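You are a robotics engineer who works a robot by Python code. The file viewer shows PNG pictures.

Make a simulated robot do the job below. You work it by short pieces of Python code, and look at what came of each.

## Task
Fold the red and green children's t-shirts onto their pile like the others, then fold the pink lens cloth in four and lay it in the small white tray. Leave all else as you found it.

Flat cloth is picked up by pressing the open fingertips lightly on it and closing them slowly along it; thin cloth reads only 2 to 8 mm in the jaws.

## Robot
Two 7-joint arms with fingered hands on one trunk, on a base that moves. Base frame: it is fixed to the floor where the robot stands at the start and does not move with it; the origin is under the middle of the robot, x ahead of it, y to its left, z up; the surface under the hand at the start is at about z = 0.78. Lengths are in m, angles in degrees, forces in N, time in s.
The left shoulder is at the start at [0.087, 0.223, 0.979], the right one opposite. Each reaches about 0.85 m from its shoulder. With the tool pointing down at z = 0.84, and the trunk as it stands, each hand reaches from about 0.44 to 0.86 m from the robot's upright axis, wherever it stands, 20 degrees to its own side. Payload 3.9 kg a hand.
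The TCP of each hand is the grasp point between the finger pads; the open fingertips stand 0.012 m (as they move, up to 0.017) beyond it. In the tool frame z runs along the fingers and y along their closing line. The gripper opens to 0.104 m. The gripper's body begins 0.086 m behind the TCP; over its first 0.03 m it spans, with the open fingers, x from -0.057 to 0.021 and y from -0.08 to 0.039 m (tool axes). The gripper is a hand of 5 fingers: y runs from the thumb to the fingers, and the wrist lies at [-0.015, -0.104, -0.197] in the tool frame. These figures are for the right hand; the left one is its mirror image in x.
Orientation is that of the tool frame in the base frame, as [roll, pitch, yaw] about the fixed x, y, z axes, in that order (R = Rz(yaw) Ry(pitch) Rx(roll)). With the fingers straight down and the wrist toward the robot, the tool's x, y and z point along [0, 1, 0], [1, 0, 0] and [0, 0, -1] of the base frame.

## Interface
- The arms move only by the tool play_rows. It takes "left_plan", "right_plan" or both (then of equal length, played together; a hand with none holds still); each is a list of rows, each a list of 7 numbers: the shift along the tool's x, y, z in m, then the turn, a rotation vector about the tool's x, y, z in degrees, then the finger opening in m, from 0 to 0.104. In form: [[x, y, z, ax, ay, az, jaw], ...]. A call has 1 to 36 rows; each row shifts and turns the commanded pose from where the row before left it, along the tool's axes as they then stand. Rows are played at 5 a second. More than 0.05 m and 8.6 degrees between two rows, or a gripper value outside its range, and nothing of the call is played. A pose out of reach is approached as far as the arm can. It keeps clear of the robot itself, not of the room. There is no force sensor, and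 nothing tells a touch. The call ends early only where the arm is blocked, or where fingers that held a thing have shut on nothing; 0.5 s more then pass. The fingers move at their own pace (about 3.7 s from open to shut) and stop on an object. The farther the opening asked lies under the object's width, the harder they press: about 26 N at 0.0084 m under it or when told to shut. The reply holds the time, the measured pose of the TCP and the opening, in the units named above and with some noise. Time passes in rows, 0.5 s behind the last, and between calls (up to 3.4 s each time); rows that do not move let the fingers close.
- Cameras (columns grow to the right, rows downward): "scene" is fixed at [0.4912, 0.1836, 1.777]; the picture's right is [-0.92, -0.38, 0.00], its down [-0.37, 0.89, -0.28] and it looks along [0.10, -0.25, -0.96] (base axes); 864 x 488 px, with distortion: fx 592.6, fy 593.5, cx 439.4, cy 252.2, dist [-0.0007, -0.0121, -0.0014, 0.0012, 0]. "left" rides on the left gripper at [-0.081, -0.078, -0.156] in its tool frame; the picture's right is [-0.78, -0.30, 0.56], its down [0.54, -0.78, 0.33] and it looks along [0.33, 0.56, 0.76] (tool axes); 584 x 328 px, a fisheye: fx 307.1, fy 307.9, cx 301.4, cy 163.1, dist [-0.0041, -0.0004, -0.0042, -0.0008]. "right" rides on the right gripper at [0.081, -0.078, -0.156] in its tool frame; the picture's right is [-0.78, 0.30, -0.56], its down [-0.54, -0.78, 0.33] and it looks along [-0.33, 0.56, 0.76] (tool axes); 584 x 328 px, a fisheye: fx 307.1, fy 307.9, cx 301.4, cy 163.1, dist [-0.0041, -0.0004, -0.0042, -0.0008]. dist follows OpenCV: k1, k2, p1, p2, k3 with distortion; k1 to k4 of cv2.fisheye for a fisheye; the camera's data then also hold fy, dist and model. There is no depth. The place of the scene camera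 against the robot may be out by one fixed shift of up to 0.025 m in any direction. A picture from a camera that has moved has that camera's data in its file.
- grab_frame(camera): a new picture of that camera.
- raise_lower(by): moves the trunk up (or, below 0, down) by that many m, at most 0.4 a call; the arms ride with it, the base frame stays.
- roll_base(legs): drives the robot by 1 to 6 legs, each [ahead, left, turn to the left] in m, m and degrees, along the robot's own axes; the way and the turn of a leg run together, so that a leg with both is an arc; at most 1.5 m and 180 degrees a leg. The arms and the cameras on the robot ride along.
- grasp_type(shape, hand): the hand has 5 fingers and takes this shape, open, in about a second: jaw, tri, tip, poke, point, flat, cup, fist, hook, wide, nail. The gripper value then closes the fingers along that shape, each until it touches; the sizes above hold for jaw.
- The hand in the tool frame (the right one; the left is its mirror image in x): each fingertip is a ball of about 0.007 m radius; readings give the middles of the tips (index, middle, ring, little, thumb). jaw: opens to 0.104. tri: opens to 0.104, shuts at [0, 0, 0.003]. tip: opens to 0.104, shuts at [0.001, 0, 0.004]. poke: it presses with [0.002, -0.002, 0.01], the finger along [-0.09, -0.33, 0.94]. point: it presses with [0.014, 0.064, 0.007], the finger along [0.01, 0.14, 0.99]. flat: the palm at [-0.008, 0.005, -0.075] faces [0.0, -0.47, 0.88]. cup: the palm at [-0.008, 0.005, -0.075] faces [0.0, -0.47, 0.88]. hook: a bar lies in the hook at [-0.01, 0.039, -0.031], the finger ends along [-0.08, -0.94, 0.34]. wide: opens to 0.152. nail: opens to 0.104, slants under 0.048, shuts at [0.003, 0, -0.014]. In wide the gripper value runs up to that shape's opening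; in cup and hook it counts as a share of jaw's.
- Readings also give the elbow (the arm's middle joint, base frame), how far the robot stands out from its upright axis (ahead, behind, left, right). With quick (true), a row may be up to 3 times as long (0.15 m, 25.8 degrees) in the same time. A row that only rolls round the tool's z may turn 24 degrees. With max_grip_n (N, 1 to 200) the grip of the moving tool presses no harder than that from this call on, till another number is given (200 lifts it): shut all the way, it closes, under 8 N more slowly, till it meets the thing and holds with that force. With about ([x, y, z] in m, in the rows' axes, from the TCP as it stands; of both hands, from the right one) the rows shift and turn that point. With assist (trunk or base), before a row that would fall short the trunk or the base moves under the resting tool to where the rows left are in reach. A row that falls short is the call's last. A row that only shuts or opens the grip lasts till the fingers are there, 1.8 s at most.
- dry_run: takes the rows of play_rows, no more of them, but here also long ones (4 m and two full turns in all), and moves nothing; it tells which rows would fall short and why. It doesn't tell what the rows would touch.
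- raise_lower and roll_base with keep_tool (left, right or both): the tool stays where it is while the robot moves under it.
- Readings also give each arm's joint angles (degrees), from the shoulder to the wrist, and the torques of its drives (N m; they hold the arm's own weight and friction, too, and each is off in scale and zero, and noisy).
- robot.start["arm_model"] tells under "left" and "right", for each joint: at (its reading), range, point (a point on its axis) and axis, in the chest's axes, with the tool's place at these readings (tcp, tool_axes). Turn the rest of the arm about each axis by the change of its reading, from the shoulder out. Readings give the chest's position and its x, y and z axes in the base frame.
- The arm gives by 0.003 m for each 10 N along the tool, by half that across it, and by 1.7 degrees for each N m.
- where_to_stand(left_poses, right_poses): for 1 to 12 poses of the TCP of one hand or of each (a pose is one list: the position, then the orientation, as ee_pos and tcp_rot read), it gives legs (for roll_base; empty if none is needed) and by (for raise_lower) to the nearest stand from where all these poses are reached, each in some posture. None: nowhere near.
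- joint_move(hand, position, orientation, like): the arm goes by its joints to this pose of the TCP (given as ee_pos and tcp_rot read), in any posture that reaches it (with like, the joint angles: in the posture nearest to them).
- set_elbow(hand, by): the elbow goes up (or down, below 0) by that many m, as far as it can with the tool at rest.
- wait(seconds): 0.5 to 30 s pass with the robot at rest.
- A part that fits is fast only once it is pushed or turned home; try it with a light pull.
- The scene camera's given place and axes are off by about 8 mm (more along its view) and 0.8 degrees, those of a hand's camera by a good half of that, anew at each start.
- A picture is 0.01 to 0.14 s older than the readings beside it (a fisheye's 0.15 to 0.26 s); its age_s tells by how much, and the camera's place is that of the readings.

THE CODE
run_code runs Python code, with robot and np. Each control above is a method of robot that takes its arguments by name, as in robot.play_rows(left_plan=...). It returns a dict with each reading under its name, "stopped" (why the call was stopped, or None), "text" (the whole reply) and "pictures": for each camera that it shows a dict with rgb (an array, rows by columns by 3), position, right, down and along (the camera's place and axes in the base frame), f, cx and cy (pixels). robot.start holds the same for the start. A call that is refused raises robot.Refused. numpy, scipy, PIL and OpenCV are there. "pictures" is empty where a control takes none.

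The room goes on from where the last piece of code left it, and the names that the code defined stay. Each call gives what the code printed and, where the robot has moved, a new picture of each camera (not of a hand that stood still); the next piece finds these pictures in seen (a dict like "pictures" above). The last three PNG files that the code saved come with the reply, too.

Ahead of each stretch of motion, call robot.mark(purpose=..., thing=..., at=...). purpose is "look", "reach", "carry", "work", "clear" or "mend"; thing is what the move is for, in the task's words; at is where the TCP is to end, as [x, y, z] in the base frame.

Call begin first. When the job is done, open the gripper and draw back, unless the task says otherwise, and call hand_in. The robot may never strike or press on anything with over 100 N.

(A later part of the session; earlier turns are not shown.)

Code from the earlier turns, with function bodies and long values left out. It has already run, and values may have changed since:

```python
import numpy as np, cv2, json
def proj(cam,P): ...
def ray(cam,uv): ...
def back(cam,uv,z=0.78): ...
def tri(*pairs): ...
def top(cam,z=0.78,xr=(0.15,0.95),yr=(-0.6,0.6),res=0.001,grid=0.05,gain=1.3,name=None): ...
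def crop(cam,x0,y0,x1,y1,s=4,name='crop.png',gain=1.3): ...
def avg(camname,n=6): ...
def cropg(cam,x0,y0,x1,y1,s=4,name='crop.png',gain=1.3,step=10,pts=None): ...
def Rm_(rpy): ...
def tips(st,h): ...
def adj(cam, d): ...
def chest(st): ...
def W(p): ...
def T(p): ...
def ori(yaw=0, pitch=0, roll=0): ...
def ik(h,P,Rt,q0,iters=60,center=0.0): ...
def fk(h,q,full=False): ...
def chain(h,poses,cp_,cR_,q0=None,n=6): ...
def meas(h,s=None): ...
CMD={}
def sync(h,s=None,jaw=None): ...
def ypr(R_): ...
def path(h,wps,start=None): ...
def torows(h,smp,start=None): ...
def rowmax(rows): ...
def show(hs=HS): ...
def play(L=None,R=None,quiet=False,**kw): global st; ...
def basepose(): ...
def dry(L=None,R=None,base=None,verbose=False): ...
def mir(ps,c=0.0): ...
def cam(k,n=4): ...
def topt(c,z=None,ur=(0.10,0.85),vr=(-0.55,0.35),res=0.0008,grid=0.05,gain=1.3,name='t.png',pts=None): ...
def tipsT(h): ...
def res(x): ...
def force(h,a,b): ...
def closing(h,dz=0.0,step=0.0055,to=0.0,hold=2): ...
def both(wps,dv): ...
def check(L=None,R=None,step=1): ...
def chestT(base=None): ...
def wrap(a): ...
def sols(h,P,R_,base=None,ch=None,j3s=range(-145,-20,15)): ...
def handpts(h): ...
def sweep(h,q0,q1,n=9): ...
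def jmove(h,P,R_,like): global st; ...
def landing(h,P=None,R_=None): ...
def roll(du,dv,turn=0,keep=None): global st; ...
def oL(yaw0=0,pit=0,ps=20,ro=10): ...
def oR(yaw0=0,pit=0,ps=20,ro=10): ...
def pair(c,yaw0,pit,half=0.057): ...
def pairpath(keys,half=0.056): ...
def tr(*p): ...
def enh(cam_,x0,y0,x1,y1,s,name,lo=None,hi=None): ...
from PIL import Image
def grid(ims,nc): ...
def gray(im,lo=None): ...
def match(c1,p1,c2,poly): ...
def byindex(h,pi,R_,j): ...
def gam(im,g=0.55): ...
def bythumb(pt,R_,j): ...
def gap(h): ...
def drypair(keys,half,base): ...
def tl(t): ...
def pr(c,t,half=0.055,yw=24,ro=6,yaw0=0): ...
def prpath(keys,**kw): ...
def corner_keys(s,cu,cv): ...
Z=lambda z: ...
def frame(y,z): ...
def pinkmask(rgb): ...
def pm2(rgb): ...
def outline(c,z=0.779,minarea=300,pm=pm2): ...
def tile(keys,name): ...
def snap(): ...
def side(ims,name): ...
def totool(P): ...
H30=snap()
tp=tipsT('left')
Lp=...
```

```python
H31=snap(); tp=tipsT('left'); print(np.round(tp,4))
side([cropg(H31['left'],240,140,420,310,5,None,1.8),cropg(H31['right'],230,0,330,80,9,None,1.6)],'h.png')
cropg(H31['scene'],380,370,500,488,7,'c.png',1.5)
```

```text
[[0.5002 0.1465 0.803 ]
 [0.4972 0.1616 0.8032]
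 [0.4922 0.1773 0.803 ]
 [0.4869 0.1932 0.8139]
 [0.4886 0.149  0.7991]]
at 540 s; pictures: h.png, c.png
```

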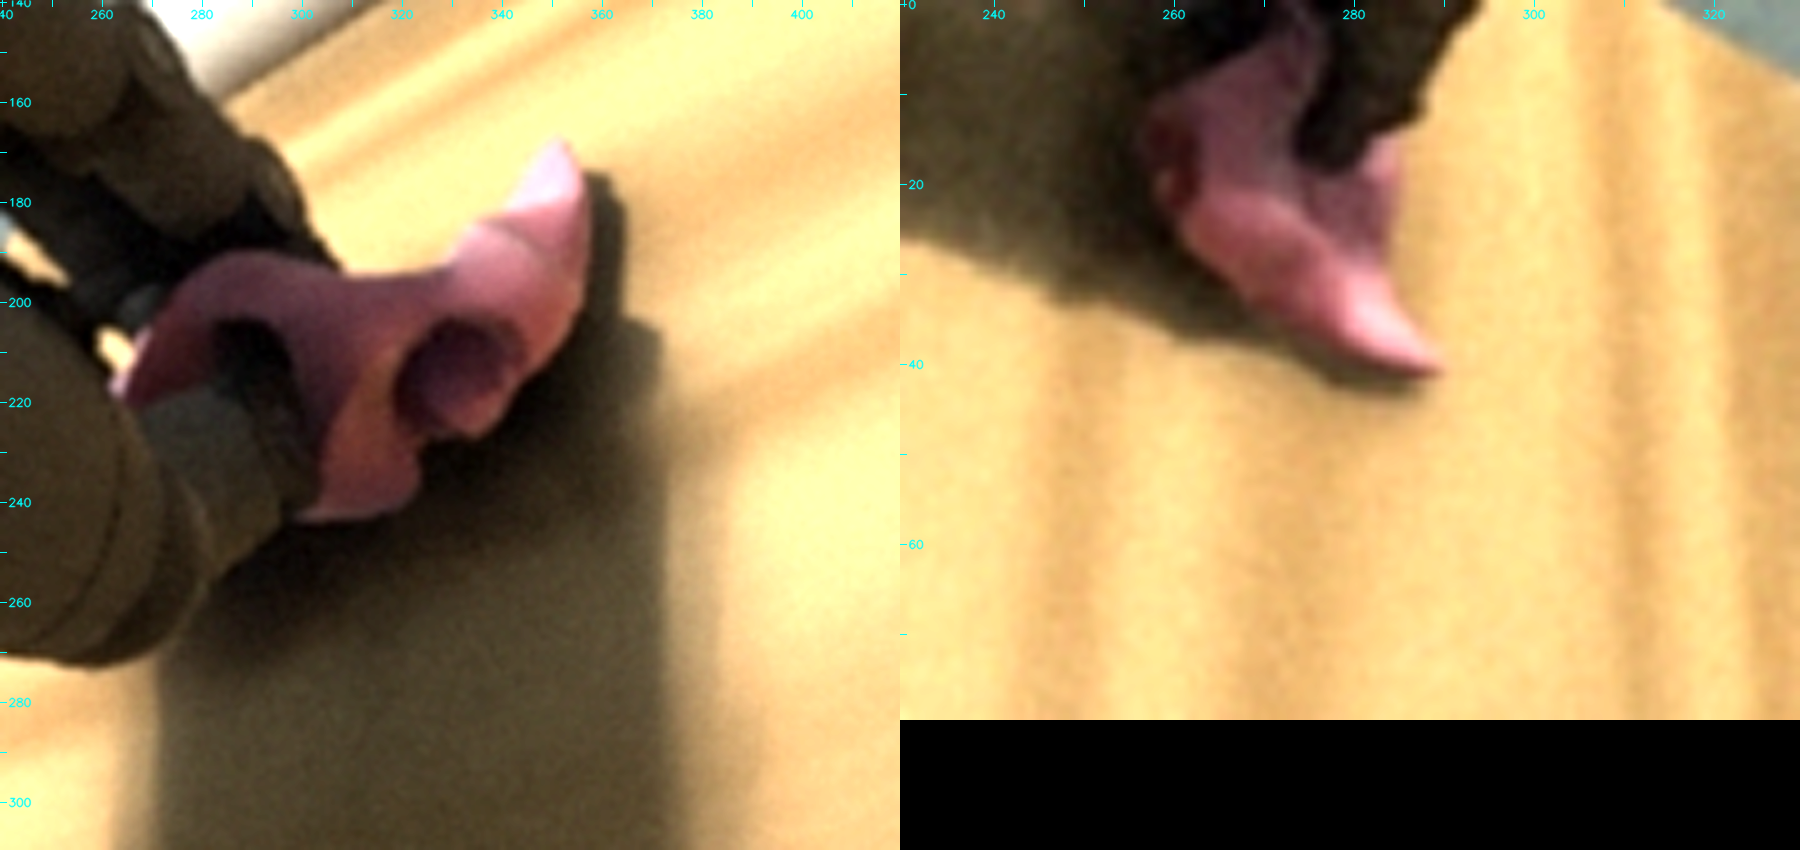

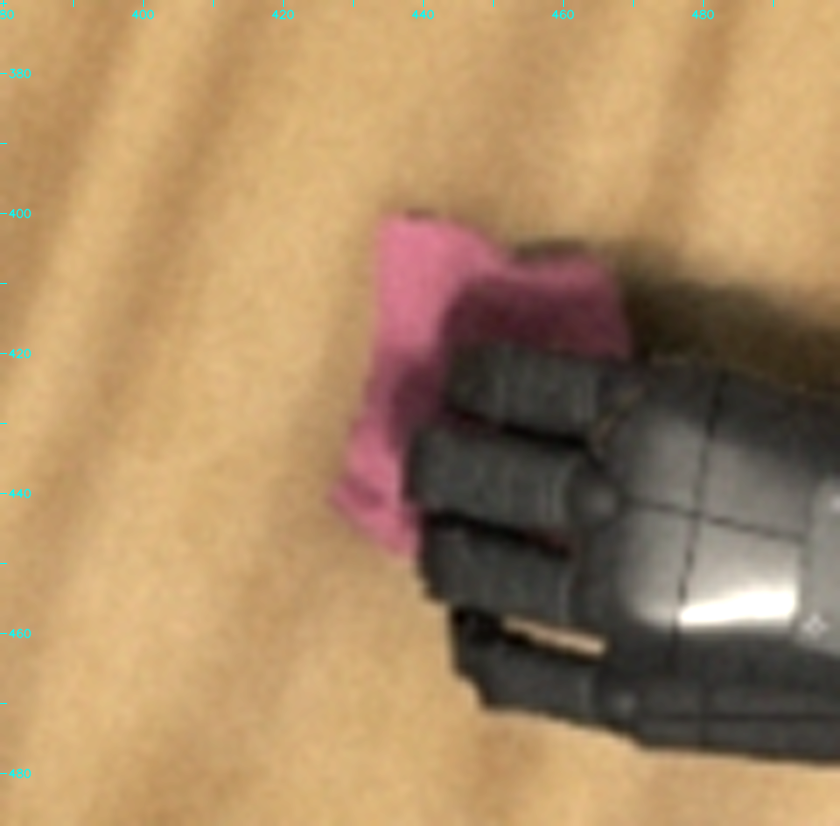

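```python
robot.mark(purpose='clear',thing='pink lens cloth',at=W([0.472,0.148,0.798]).tolist())
pi=np.array([0.5002,0.1465,0.802])
ks=[(3,32,0.014),(3,25,0.028),(4,12,0.048)]
Lp=path('left',[(n,byindex('left',pi,ori(6,p,0),j),ori(6,p,0),j) for n,p,j in ks])
print([np.round(s[0],3) for s in Lp])
if check(Lp): play(Lp)
print(np.round(tipsT('left'),4))
```

```text
[array([0.489, 0.15 , 0.798]), array([0.487, 0.15 , 0.798]), array([0.485, 0.151, 0.798]), array([0.483, 0.15 , 0.797]), array([0.481, 0.15 , 0.797]), array([0.479, 0.15 , 0.797]), array([0.476, 0.15 , 0.797]), array([0.473, 0.149, 0.798]), array([0.47 , 0.149, 0.799]), array([0.468, 0.149, 0.799])]
dry: every row is in reach
left pos [0.4672 0.1486 0.8008] ypr [ 6.  11.8 -0.2] err mm [-0.9 -0.1  1.4] open 0.0554 q [  8  36 -35 119  -6 -72  58] elbow [0.12 0.37 0.93]
t 542.7 stopped None chest [-0.0018, -0.0277, 1.2012]
[[0.499  0.1459 0.8034]
 [0.4968 0.1635 0.8028]
 [0.4956 0.1791 0.8075]
 [0.4936 0.1944 0.8199]
 [0.4271 0.1448 0.7882]]
at 543 s; pictures: scene, left
```

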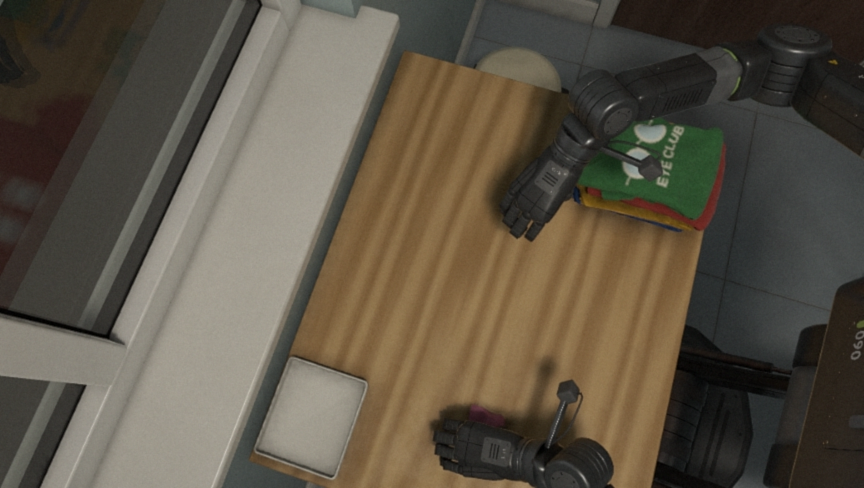

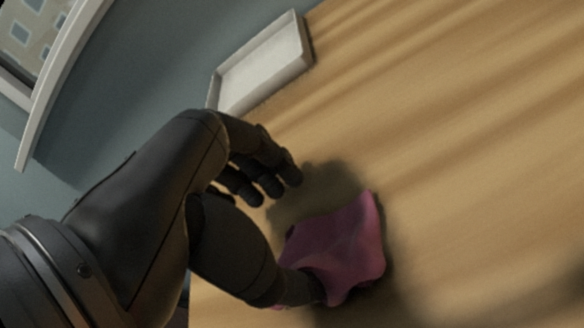

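```python
H32=snap(); tp=tipsT('left')
side([cropg(H32['left'],220,110,400,290,5,None,1.9),cropg(H32['right'],230,0,330,80,9,None,1.6)],'h.png')
cropg(H32['scene'],380,370,500,488,7,'c.png',1.5)
```

```text
at 544 s; pictures: h.png, c.png
```

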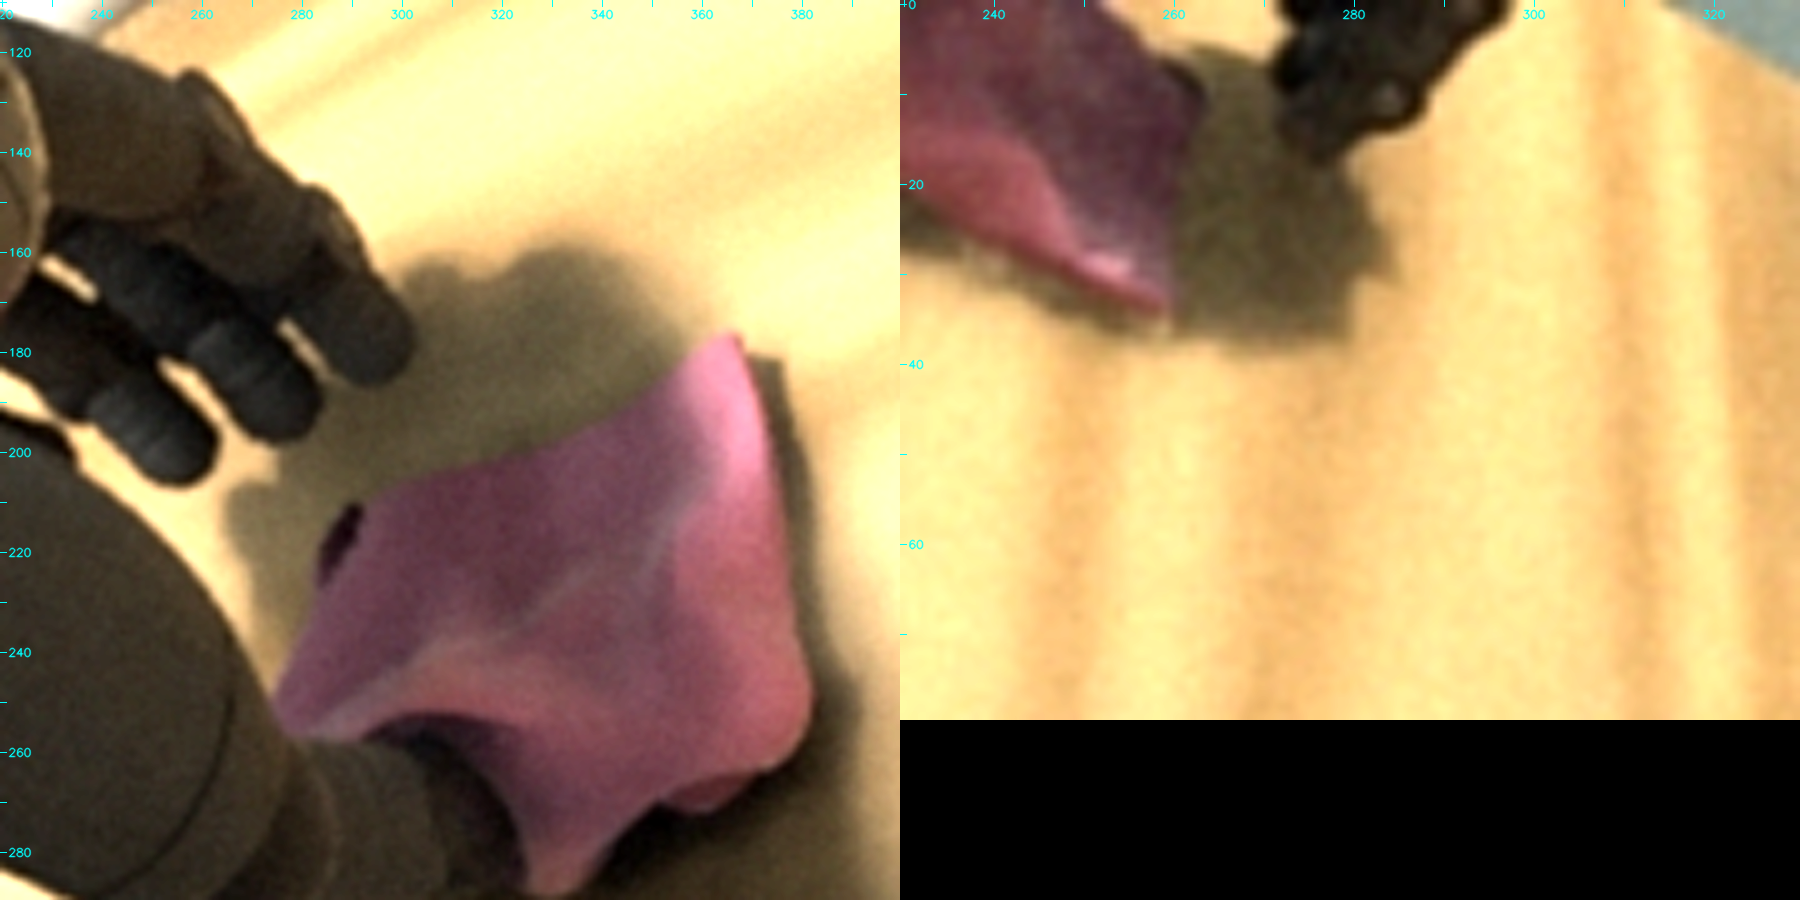

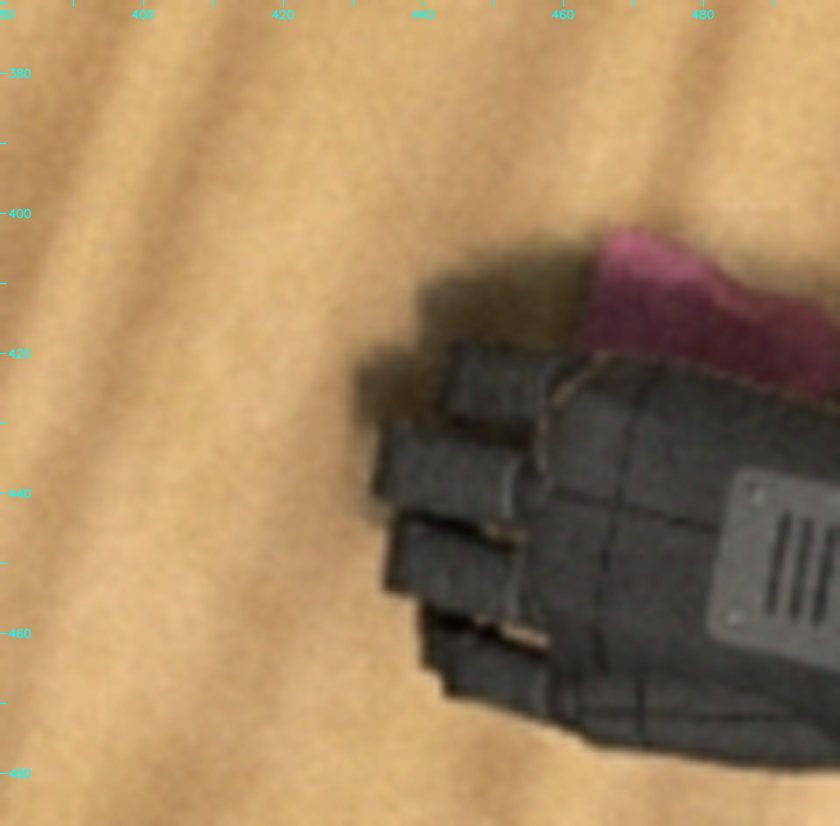

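```python
robot.mark(purpose='clear',thing='pink lens cloth',at=W([0.40,0.17,0.87]).tolist())
p1=CMD['left'][0].copy()
Lp=path('left',[(2,p1+[-0.002,0,0.008],ori(6,10,0),0.05),(4,p1+[-0.022,-0.002,0.026],ori(4,6,0),0.056),(7,(0.39,0.175,0.87),ori(-10,2,0),0.056)])
if check(Lp): play(Lp)
```

```text
dry: every row is in reach
left pos [0.389  0.1757 0.8704] ypr [-10.2   2.   -0.1] err mm [-1.   0.7  0.4] open 0.0554 q [  5  55 -25 138  24 -76  47] elbow [0.11 0.45 1.01]
t 546.5 stopped None chest [-0.0022, -0.0271, 1.2016]
at 547 s; pictures: scene, left
```

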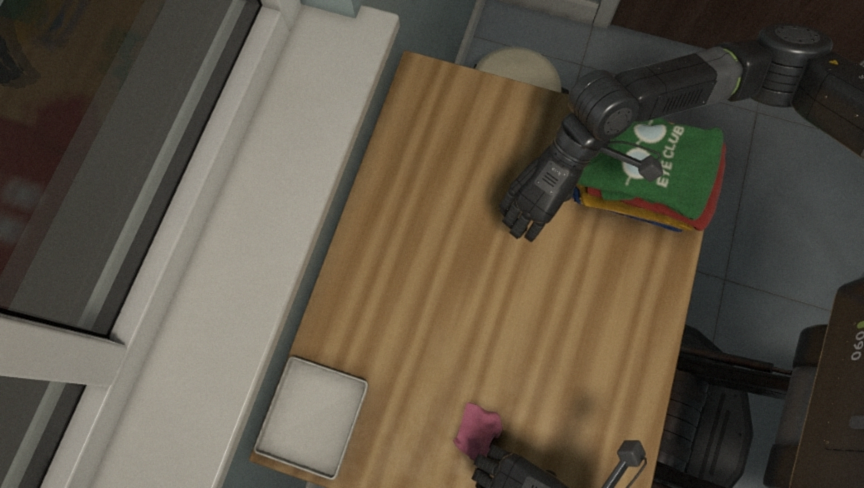

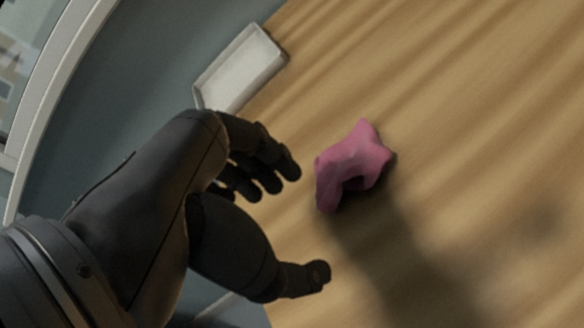

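```python
H33=snap()
side([cropg(H33['left'],280,110,440,270,5,None,1.7),cropg(H33['right'],190,0,290,80,9,None,1.6)],'h.png')
cropg(H33['scene'],420,370,540,488,7,'c.png',1.5)
ims=[topt(H33[k],0.79,(0.36,0.54),(0.06,0.24),0.00035,0.02,1.6,None) for k in ['scene','left','right']]
Image.fromarray(np.hstack(ims)).save('t.png')
```

```text
at 547 s; pictures: h.png, c.png, t.png
```

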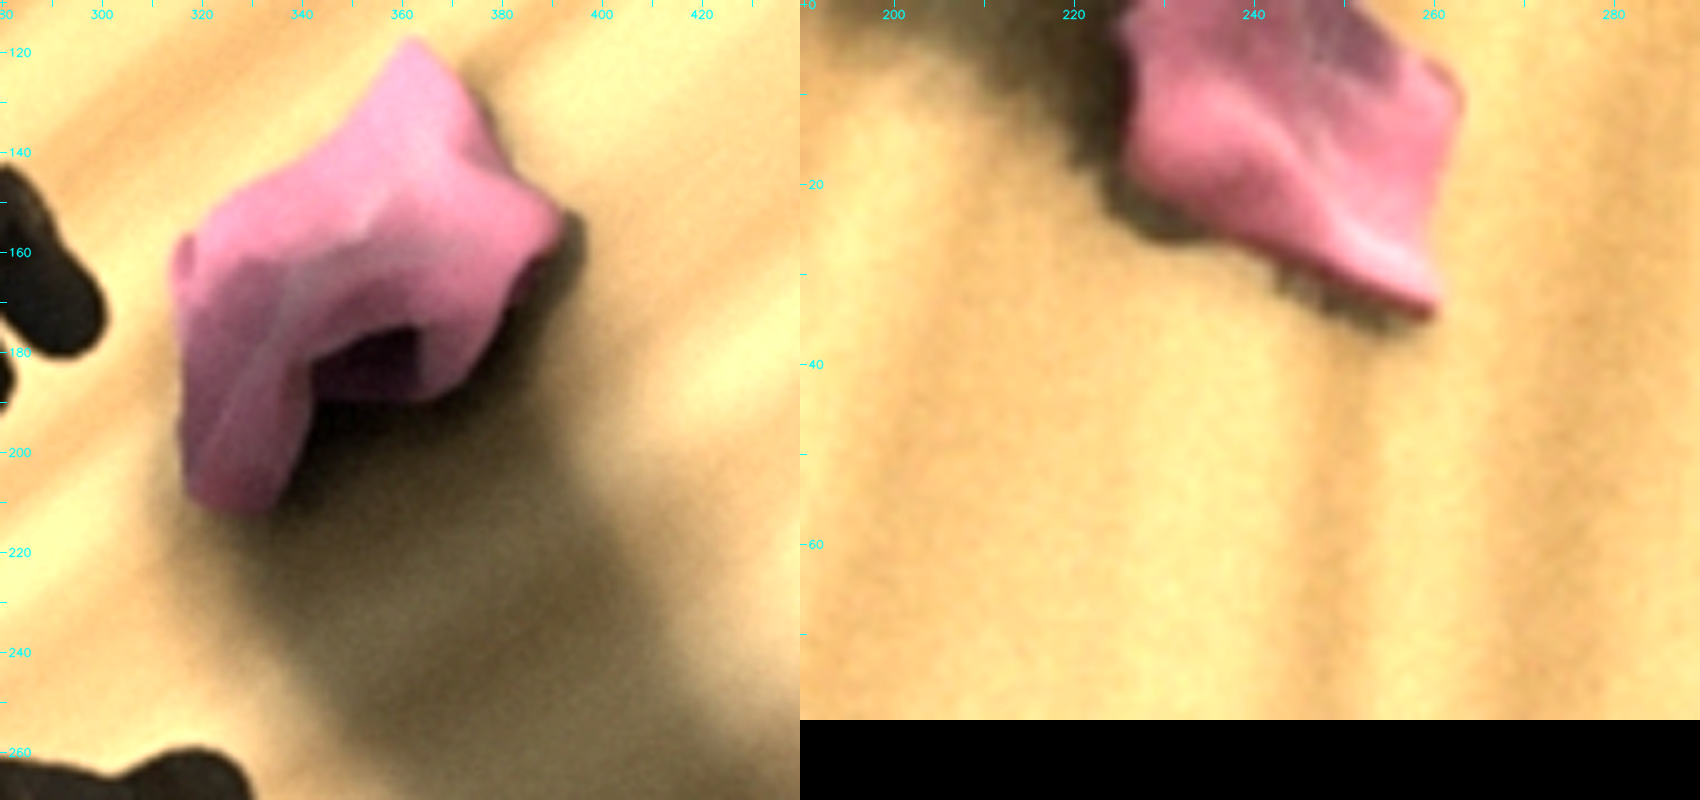

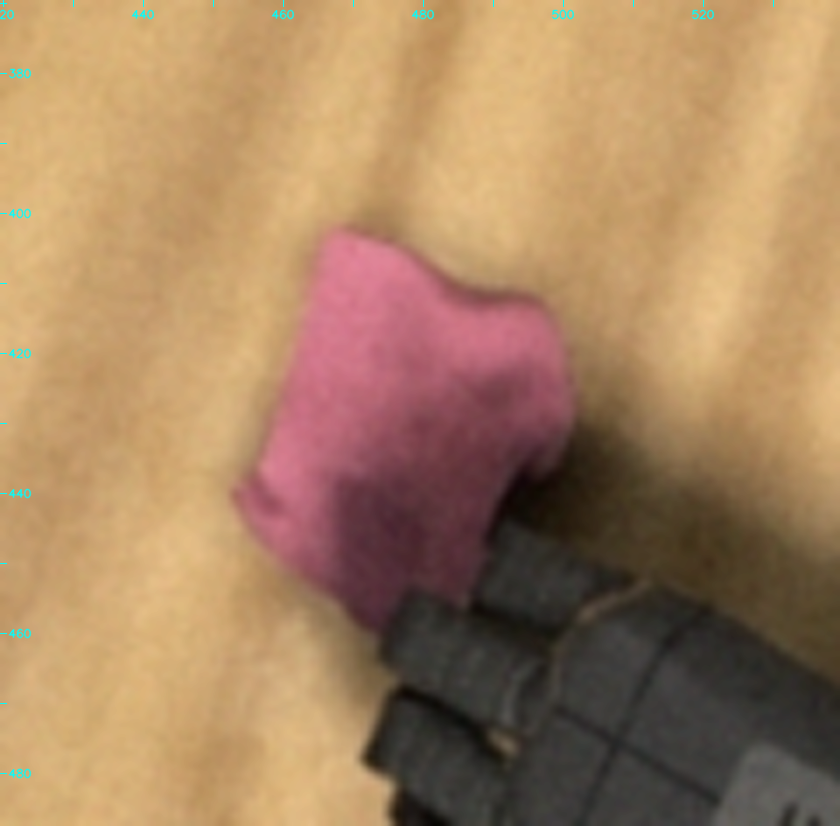

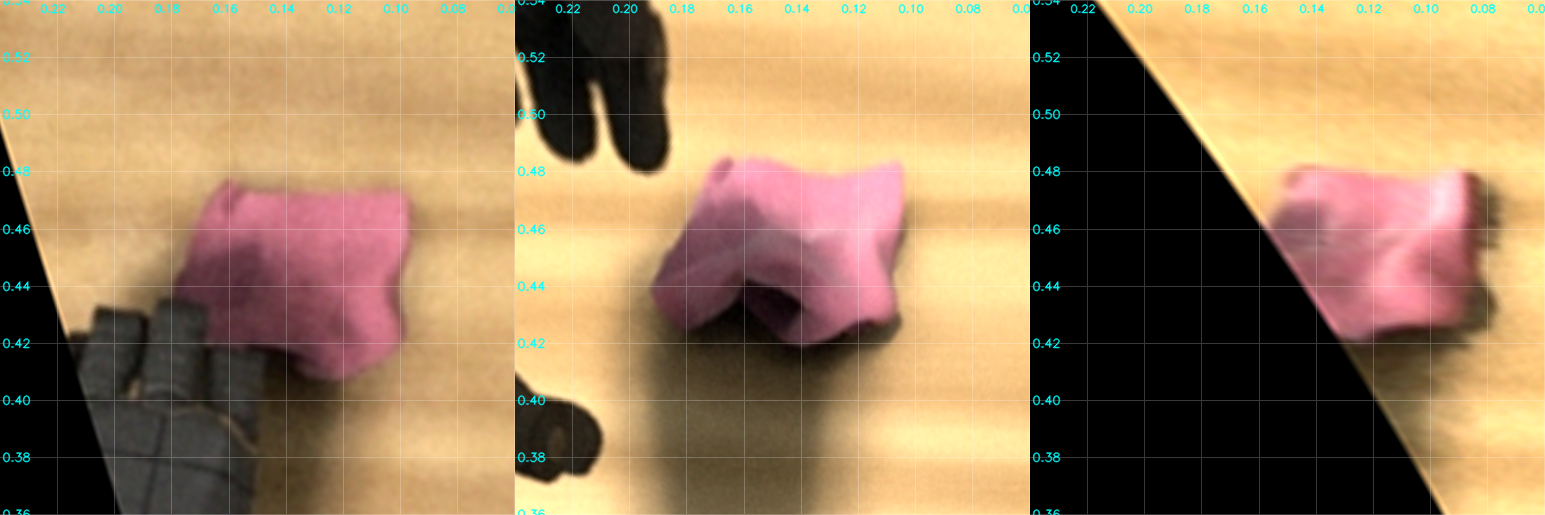

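```python
L_,R_,S_=H33['left'],H33['right'],H33['scene']
for nm,a,b,s in [('tubeend',(362,118),(260,33),(467,403)),('kink',(391,153),(228,19),(497,413)),('farleft',(316,160),(261,9),(454,441))]:
    print(nm,np.round(tr((L_,a),(R_,b)),4),np.round(tr((L_,a),(R_,b),(S_,s)),4))
dry(R=[([0.46,-0.02,0.89],ori(80,2,0)),([0.458,0.11,0.82],ori(88,1.3,0)),([0.458,0.11,0.787],ori(88,1.3,0)),([0.45,0.03,0.87],ori(55,10,0)),([0.44,-0.04,0.90],ori(24,10,6))],
    L=[([0.36,0.25,0.89],ori(-20,2,0))]*5)
```

```text
[0.4874 0.1052 0.7791] [[1.9, 1.4], [1.6, -0.4]]
[0.4787 0.1004 0.787 ] [[7.0, -0.6], [-1.2, -4.0], [-4.6, -0.3]]
tubeend [0.4874 0.1052 0.7791] [0.4787 0.1004 0.787 ]
[0.4355 0.1074 0.7786] [[1.5, 1.2], [1.2, -0.2]]
[0.4282 0.1021 0.7867] [[7.8, -1.0], [-1.5, -3.6], [-4.9, 0.3]]
kink [0.4355 0.1074 0.7786] [0.4282 0.1021 0.7867]
[0.4886 0.1696 0.7764] [[2.7, 2.0], [2.1, -0.5]]
[0.4802 0.1629 0.7845] [[7.1, 0.1], [-0.1, -3.6], [-3.8, -0.1]]
farleft [0.4886 0.1696 0.7764] [0.4802 0.1629 0.7845]
None | every row is in reach
at 547 s; pictures: scene
```

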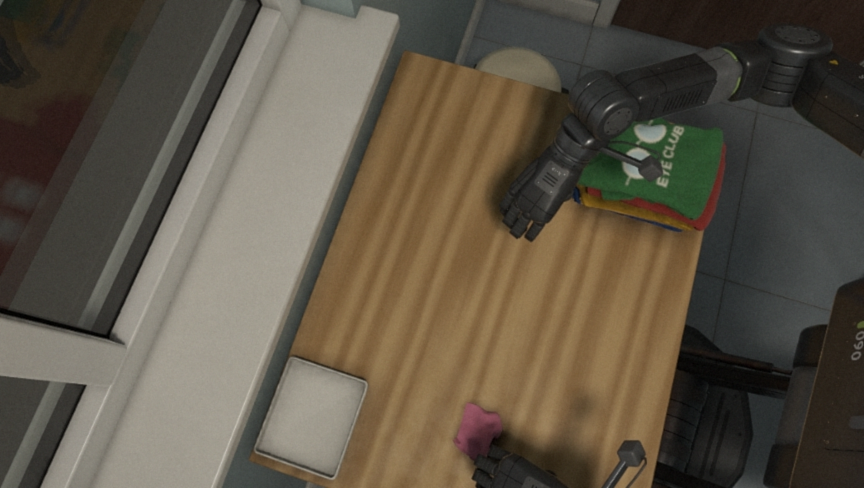

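```python
robot.mark(purpose='mend',thing='pink lens cloth',at=W([0.468,0.108,0.82]).tolist())
Lp=path('left',[(6,(0.42,0.26,0.885),ori(-45,2,0),0.045),(6,(0.47,0.29,0.885),ori(-78,2,0),0.035)])
Rp=path('right',[(7,(0.464,-0.06,0.89),ori(78,2,0),0.032),(6,(0.468,0.08,0.86),ori(87,1.5,0),0.035),(4,(0.468,0.108,0.82),ori(88,1.3,0),0.035)])
if check(Lp,Rp): play(Lp,Rp)
```

```text
dry: every row is in reach
left pos [0.4698 0.2907 0.8844] ypr [-78.2   2.1  -0.2] err mm [-0.2  0.7 -0.6] open 0.0355 q [ 28  63 -26  90 100 -76 -65] elbow [0.17 0.47 1.07]
right pos [0.4688 0.1094 0.8208] ypr [87.9  1.2  0. ] err mm [0.8 1.4 0.8] open 0.035 q [ 58  -3 -72  63  75 -58 -39] elbow [ 0.29 -0.24  1.03]
t 551.0 stopped None chest [-0.001, -0.0246, 1.2011]
at 551 s; pictures: scene, right, left
```

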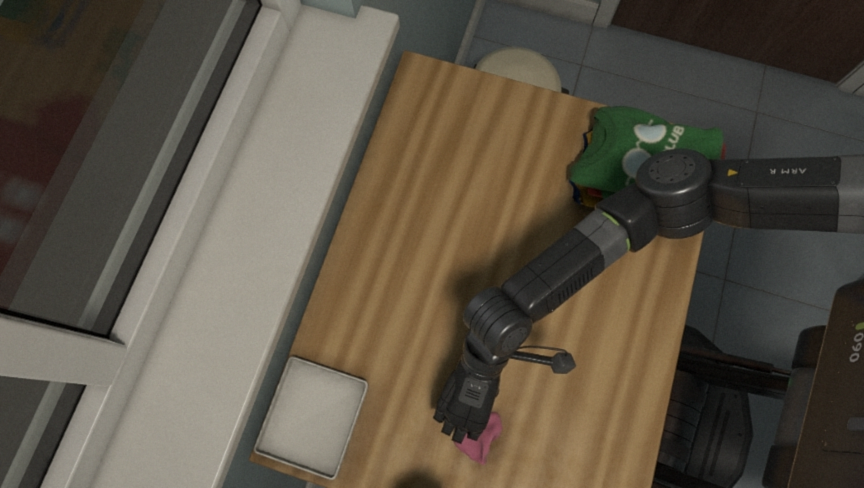

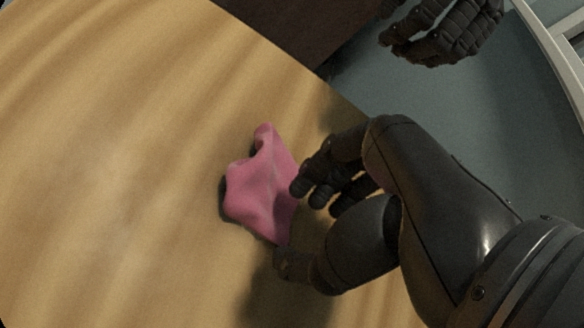

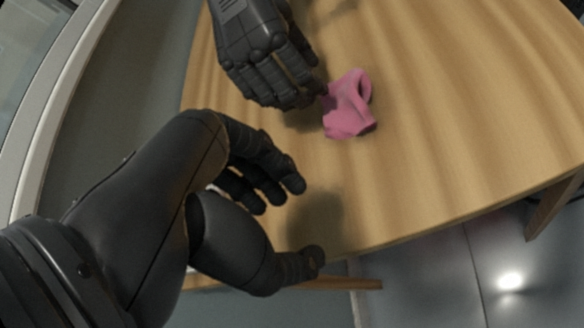

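```python
H34=snap(); tp=tipsT('right'); print(np.round(tp,4))
side([cropg(H34['left'],300,10,440,150,6,None,1.8),cropg(H34['right'],200,130,360,290,5,None,1.8)],'h.png')
ims=[topt(H34[k],0.787,(0.38,0.54),(0.04,0.22),0.00035,0.02,1.7,None,pts=tp) for k in ['scene','left','right']]
Image.fromarray(np.hstack(ims)).save('t.png')
```

```text
[[0.463  0.1342 0.8176]
 [0.4809 0.134  0.8169]
 [0.4983 0.1332 0.8222]
 [0.513  0.1332 0.8329]
 [0.4682 0.0842 0.8172]]
at 551 s; pictures: h.png, t.png
```

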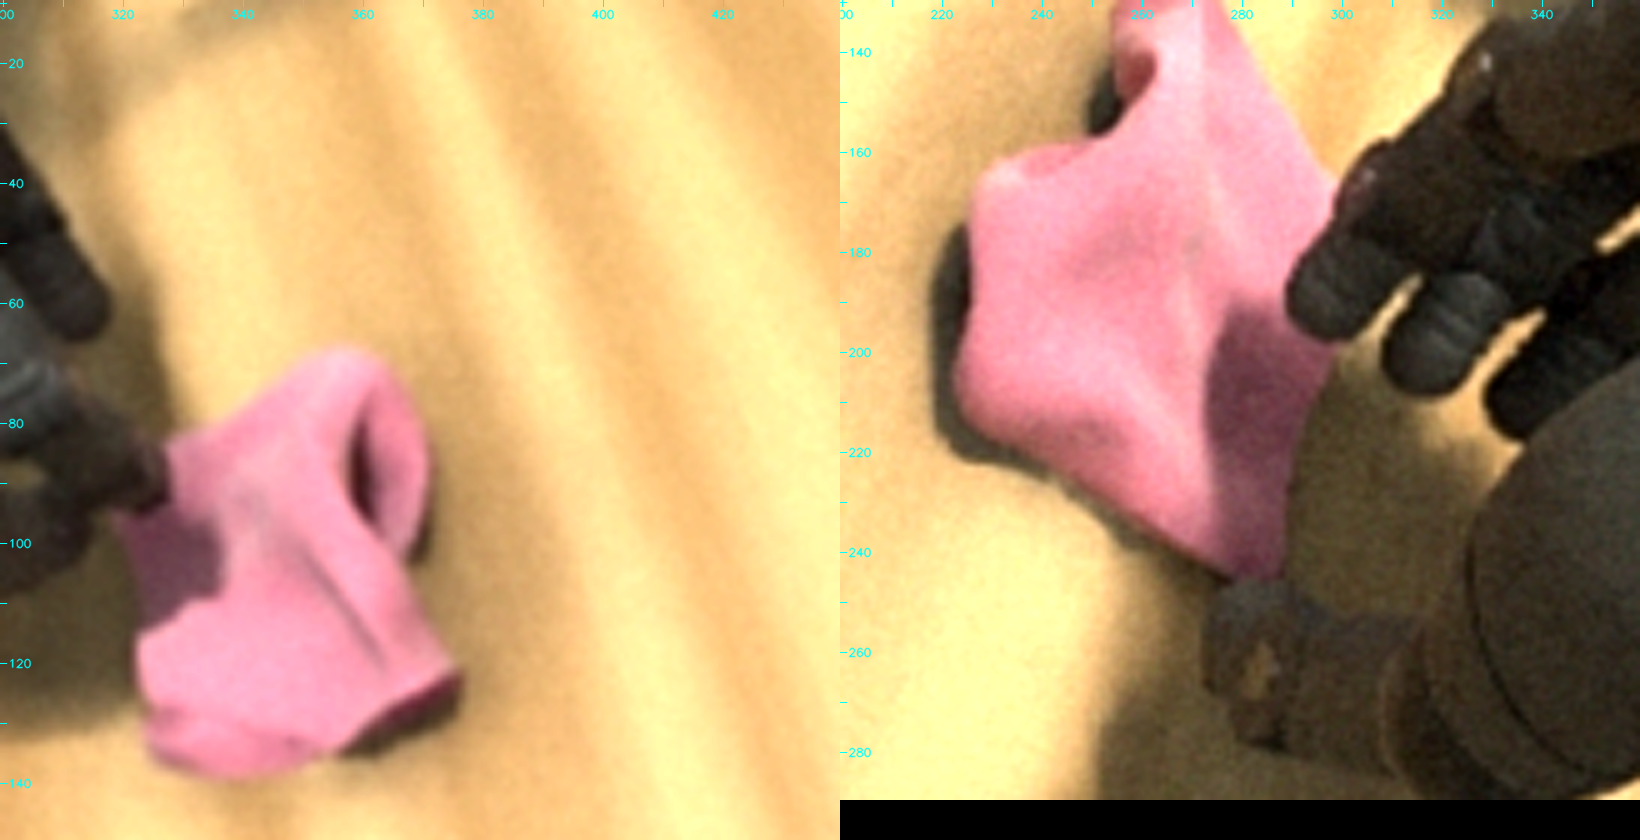

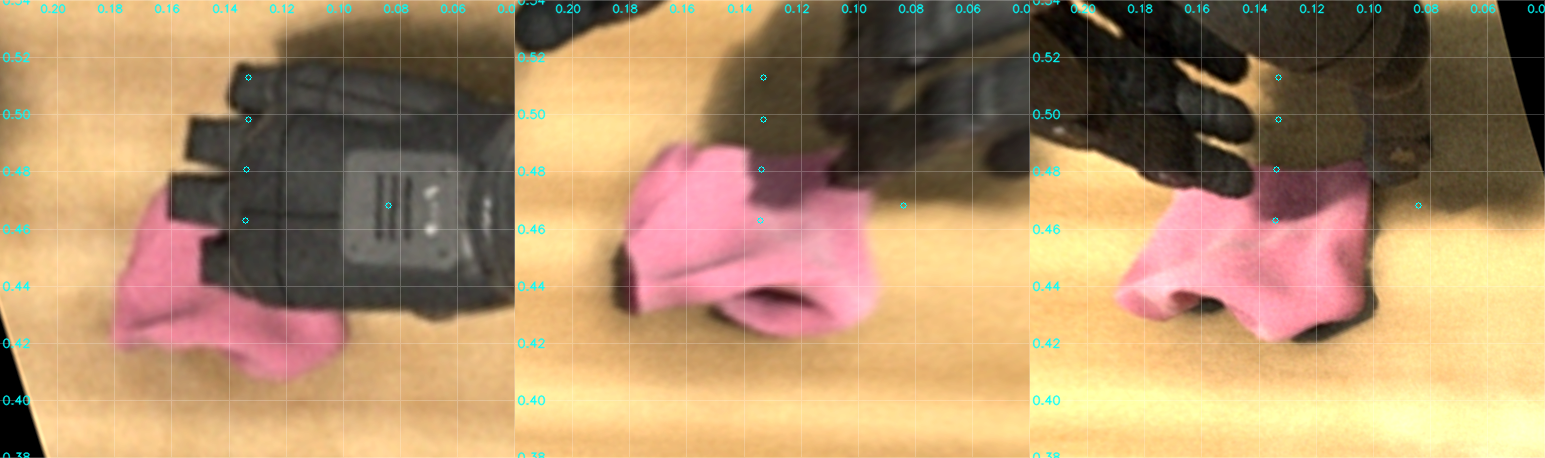

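```python
c=np.array([0.466,0.1135,0])
robot.mark(purpose='mend',thing='pink lens cloth',at=W(c+[0,0,0.788]).tolist())
Rp=path('right',[(3,c+[0,0,0.797],ori(88,3.5,0),0.031),(3,c+[0,0,0.7878],ori(88,3.5,0),0.031),(1,None,None,None),(5,c+[0,-0.002,0.7878],ori(88,3.5,0),0.014)])
play(R=Rp,max_grip_n=14); print(np.round(tipsT('right'),4))
```

```text
right pos [0.4669 0.1131 0.791 ] ypr [87.9  3.8 -0.2] err mm [0.9 1.6 3.2] open 0.0126 q [ 61  -2 -84  60  87 -47 -43] elbow [ 0.3  -0.25  1.04]
t 554.6 stopped None chest [-0.0015, -0.0247, 1.2019]
[[0.4615 0.1221 0.7882]
 [0.4787 0.125  0.7892]
 [0.4952 0.1213 0.7919]
 [0.5104 0.1222 0.8034]
 [0.4647 0.1067 0.791 ]]
at 555 s; pictures: scene, right
```

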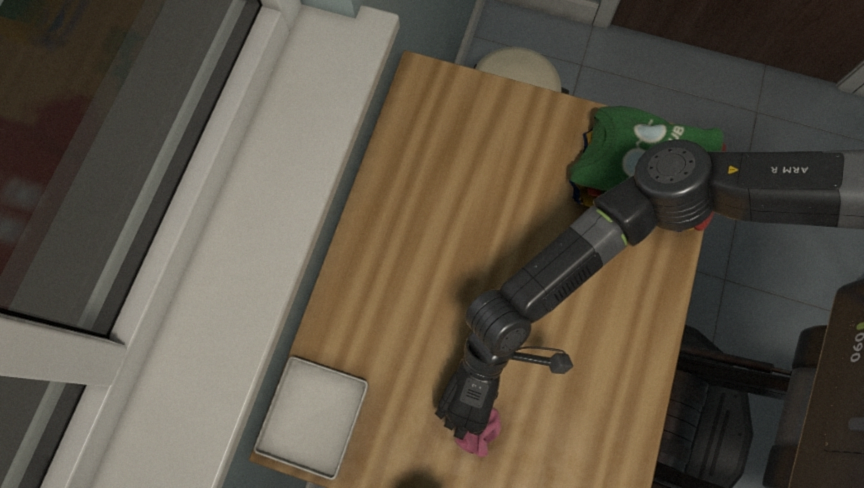

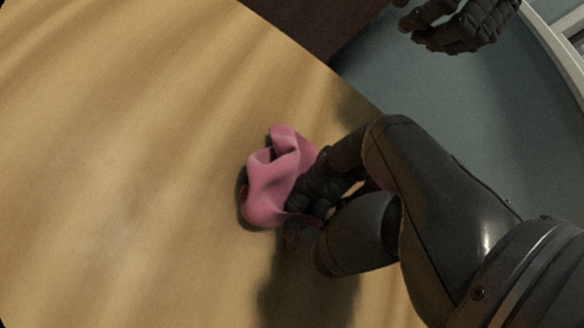

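```python
H35=snap()
side([cropg(H35['left'],290,40,400,150,7,None,1.8),cropg(H35['right'],200,120,360,280,5,None,1.8)],'h.png')
```

```text
at 555 s; pictures: h.png
```

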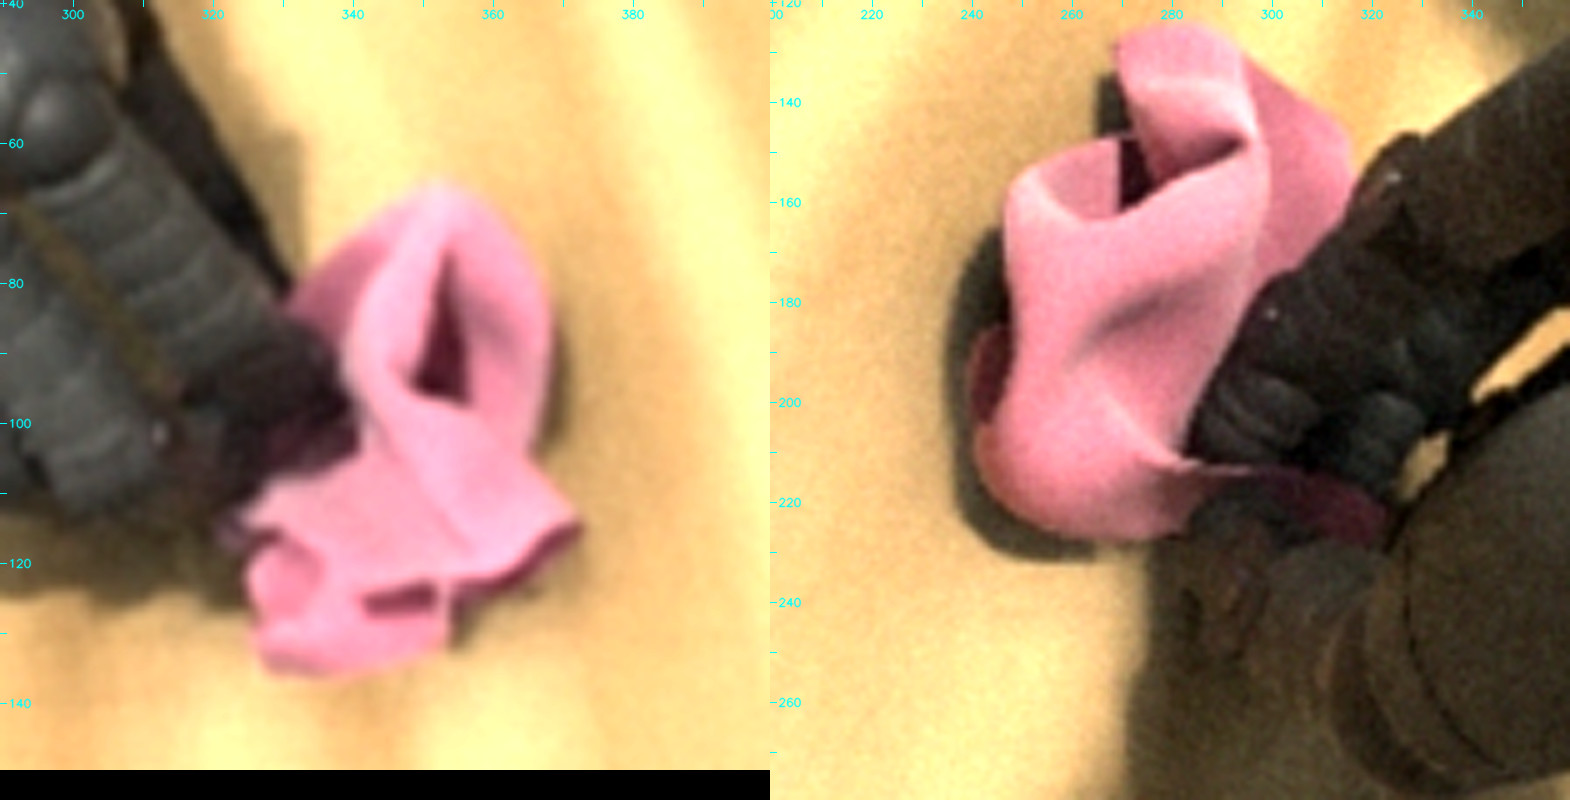

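```python
Rp=path('right',[(4,c+[0,-0.002,0.7885],ori(88,3.5,0),0.0),(2,None,None,None)])
play(R=Rp,max_grip_n=14); print(gap('right')[0])
robot.mark(purpose='mend',thing='pink lens cloth',at=W([0.44,0.06,0.87]).tolist())
Rp=path('right',[(4,c+[-0.002,-0.005,0.808],ori(86,4,0),0.0),(8,(0.44,0.06,0.87),ori(66,6,0),0.0)])
if check(R=Rp): play(R=Rp); print(gap('right')[0])
```

```text
right pos [0.4666 0.1124 0.7914] ypr [87.9  3.8 -0.1] err mm [0.6 0.9 2.9] open 0.0062 q [ 61  -2 -84  60  88 -47 -43] elbow [ 0.3  -0.25  1.04]
t 556.7 stopped None chest [-0.0016, -0.0249, 1.2019]
[0.0137 0.0159]
dry: every row is in reach
right pos [0.4403 0.0607 0.8707] ypr [66.   6.1 -0.2] err mm [0.3 0.7 0.7] open 0.005 q [ 66  16 -85  95  58 -47  11] elbow [ 0.3  -0.35  1.07]
t 559.9 stopped None chest [-0.0012, -0.0254, 1.2015]
[0.0141 0.0158]
at 560 s; pictures: scene, right
```

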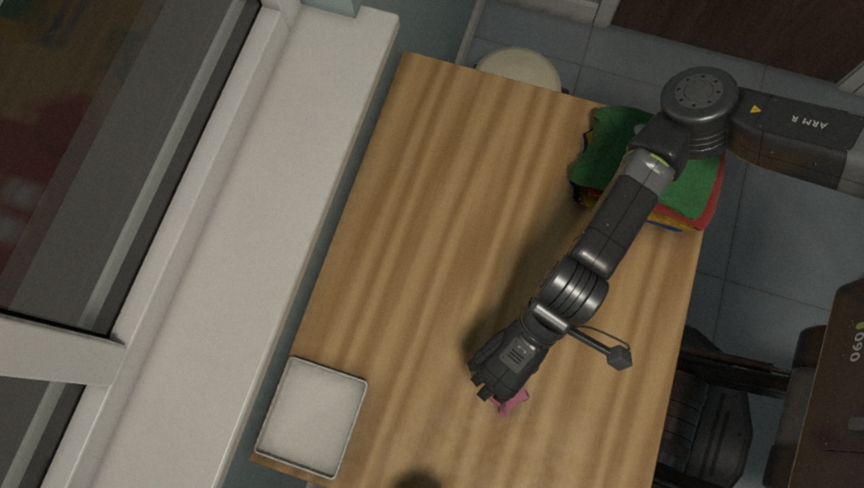

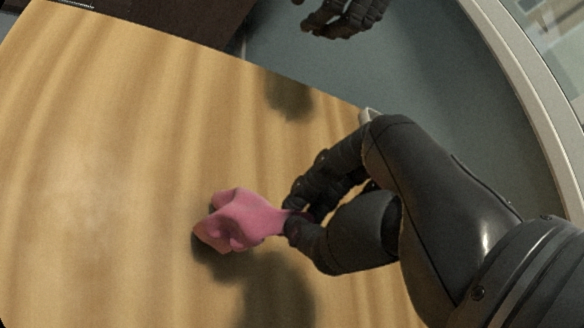

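```python
H36=snap()
side([cropg(H36['left'],310,0,430,130,7,None,1.9),cropg(H36['right'],180,120,340,300,5,None,1.9)],'h.png')
```

```text
at 562 s; pictures: h.png
```

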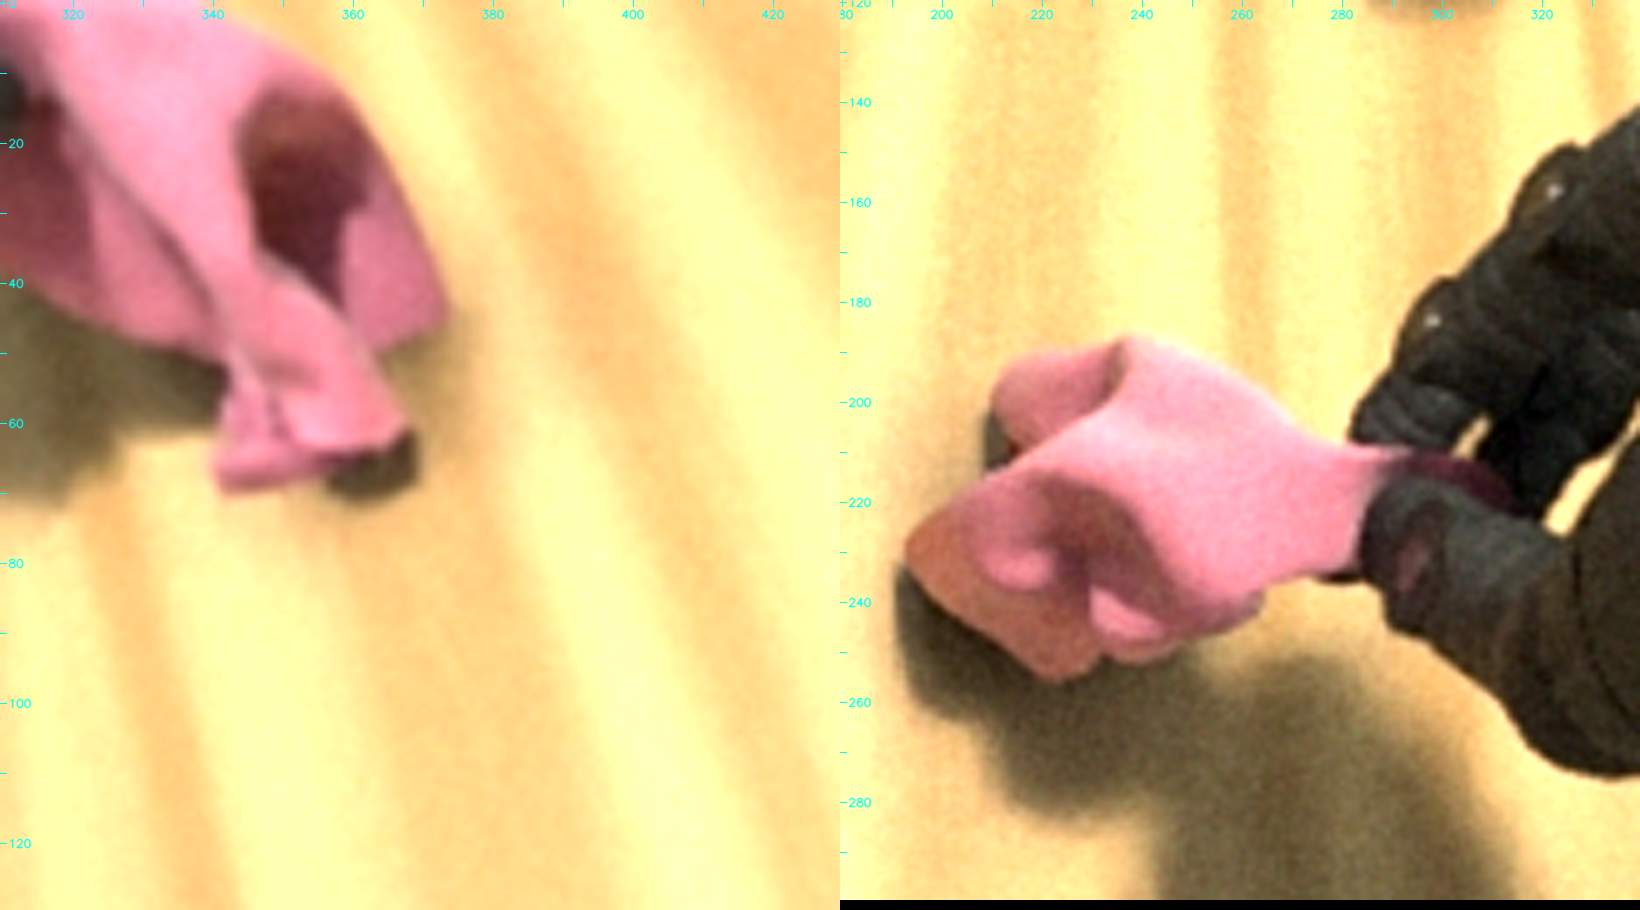

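```python
robot.mark(purpose='mend',thing='pink lens cloth',at=W([0.46,0.04,0.96]).tolist())
Rp=path('right',[(5,(0.45,0.05,0.92),ori(55,6,0),0.0),(5,(0.46,0.04,0.96),ori(45,6,0),0.0)])
Lp=path('left',[(10,(0.47,0.21,0.87),ori(-72,45,0),0.04)])
if check(Lp,Rp): play(Lp,Rp); print(gap('right')[0])
```

```text
dry: every row is in reach
left pos [0.4696 0.2102 0.8704] ypr [-72.1  45.2  -0.3] err mm [-0.4  0.2  0.4] open 0.0396 q [  7  47  -7  82 131 -68 -92] elbow [0.12 0.42 0.98]
right pos [0.4603 0.0405 0.9605] ypr [44.9  6.1  0. ] err mm [0.3 0.5 0.5] open 0.005 q [ 72  16 -78 105  48 -65  39] elbow [ 0.31 -0.35  1.1 ]
t 565.3 stopped None chest [-0.0013, -0.0255, 1.2007]
[0.0141 0.0158]
at 565 s; pictures: scene, right, left
```

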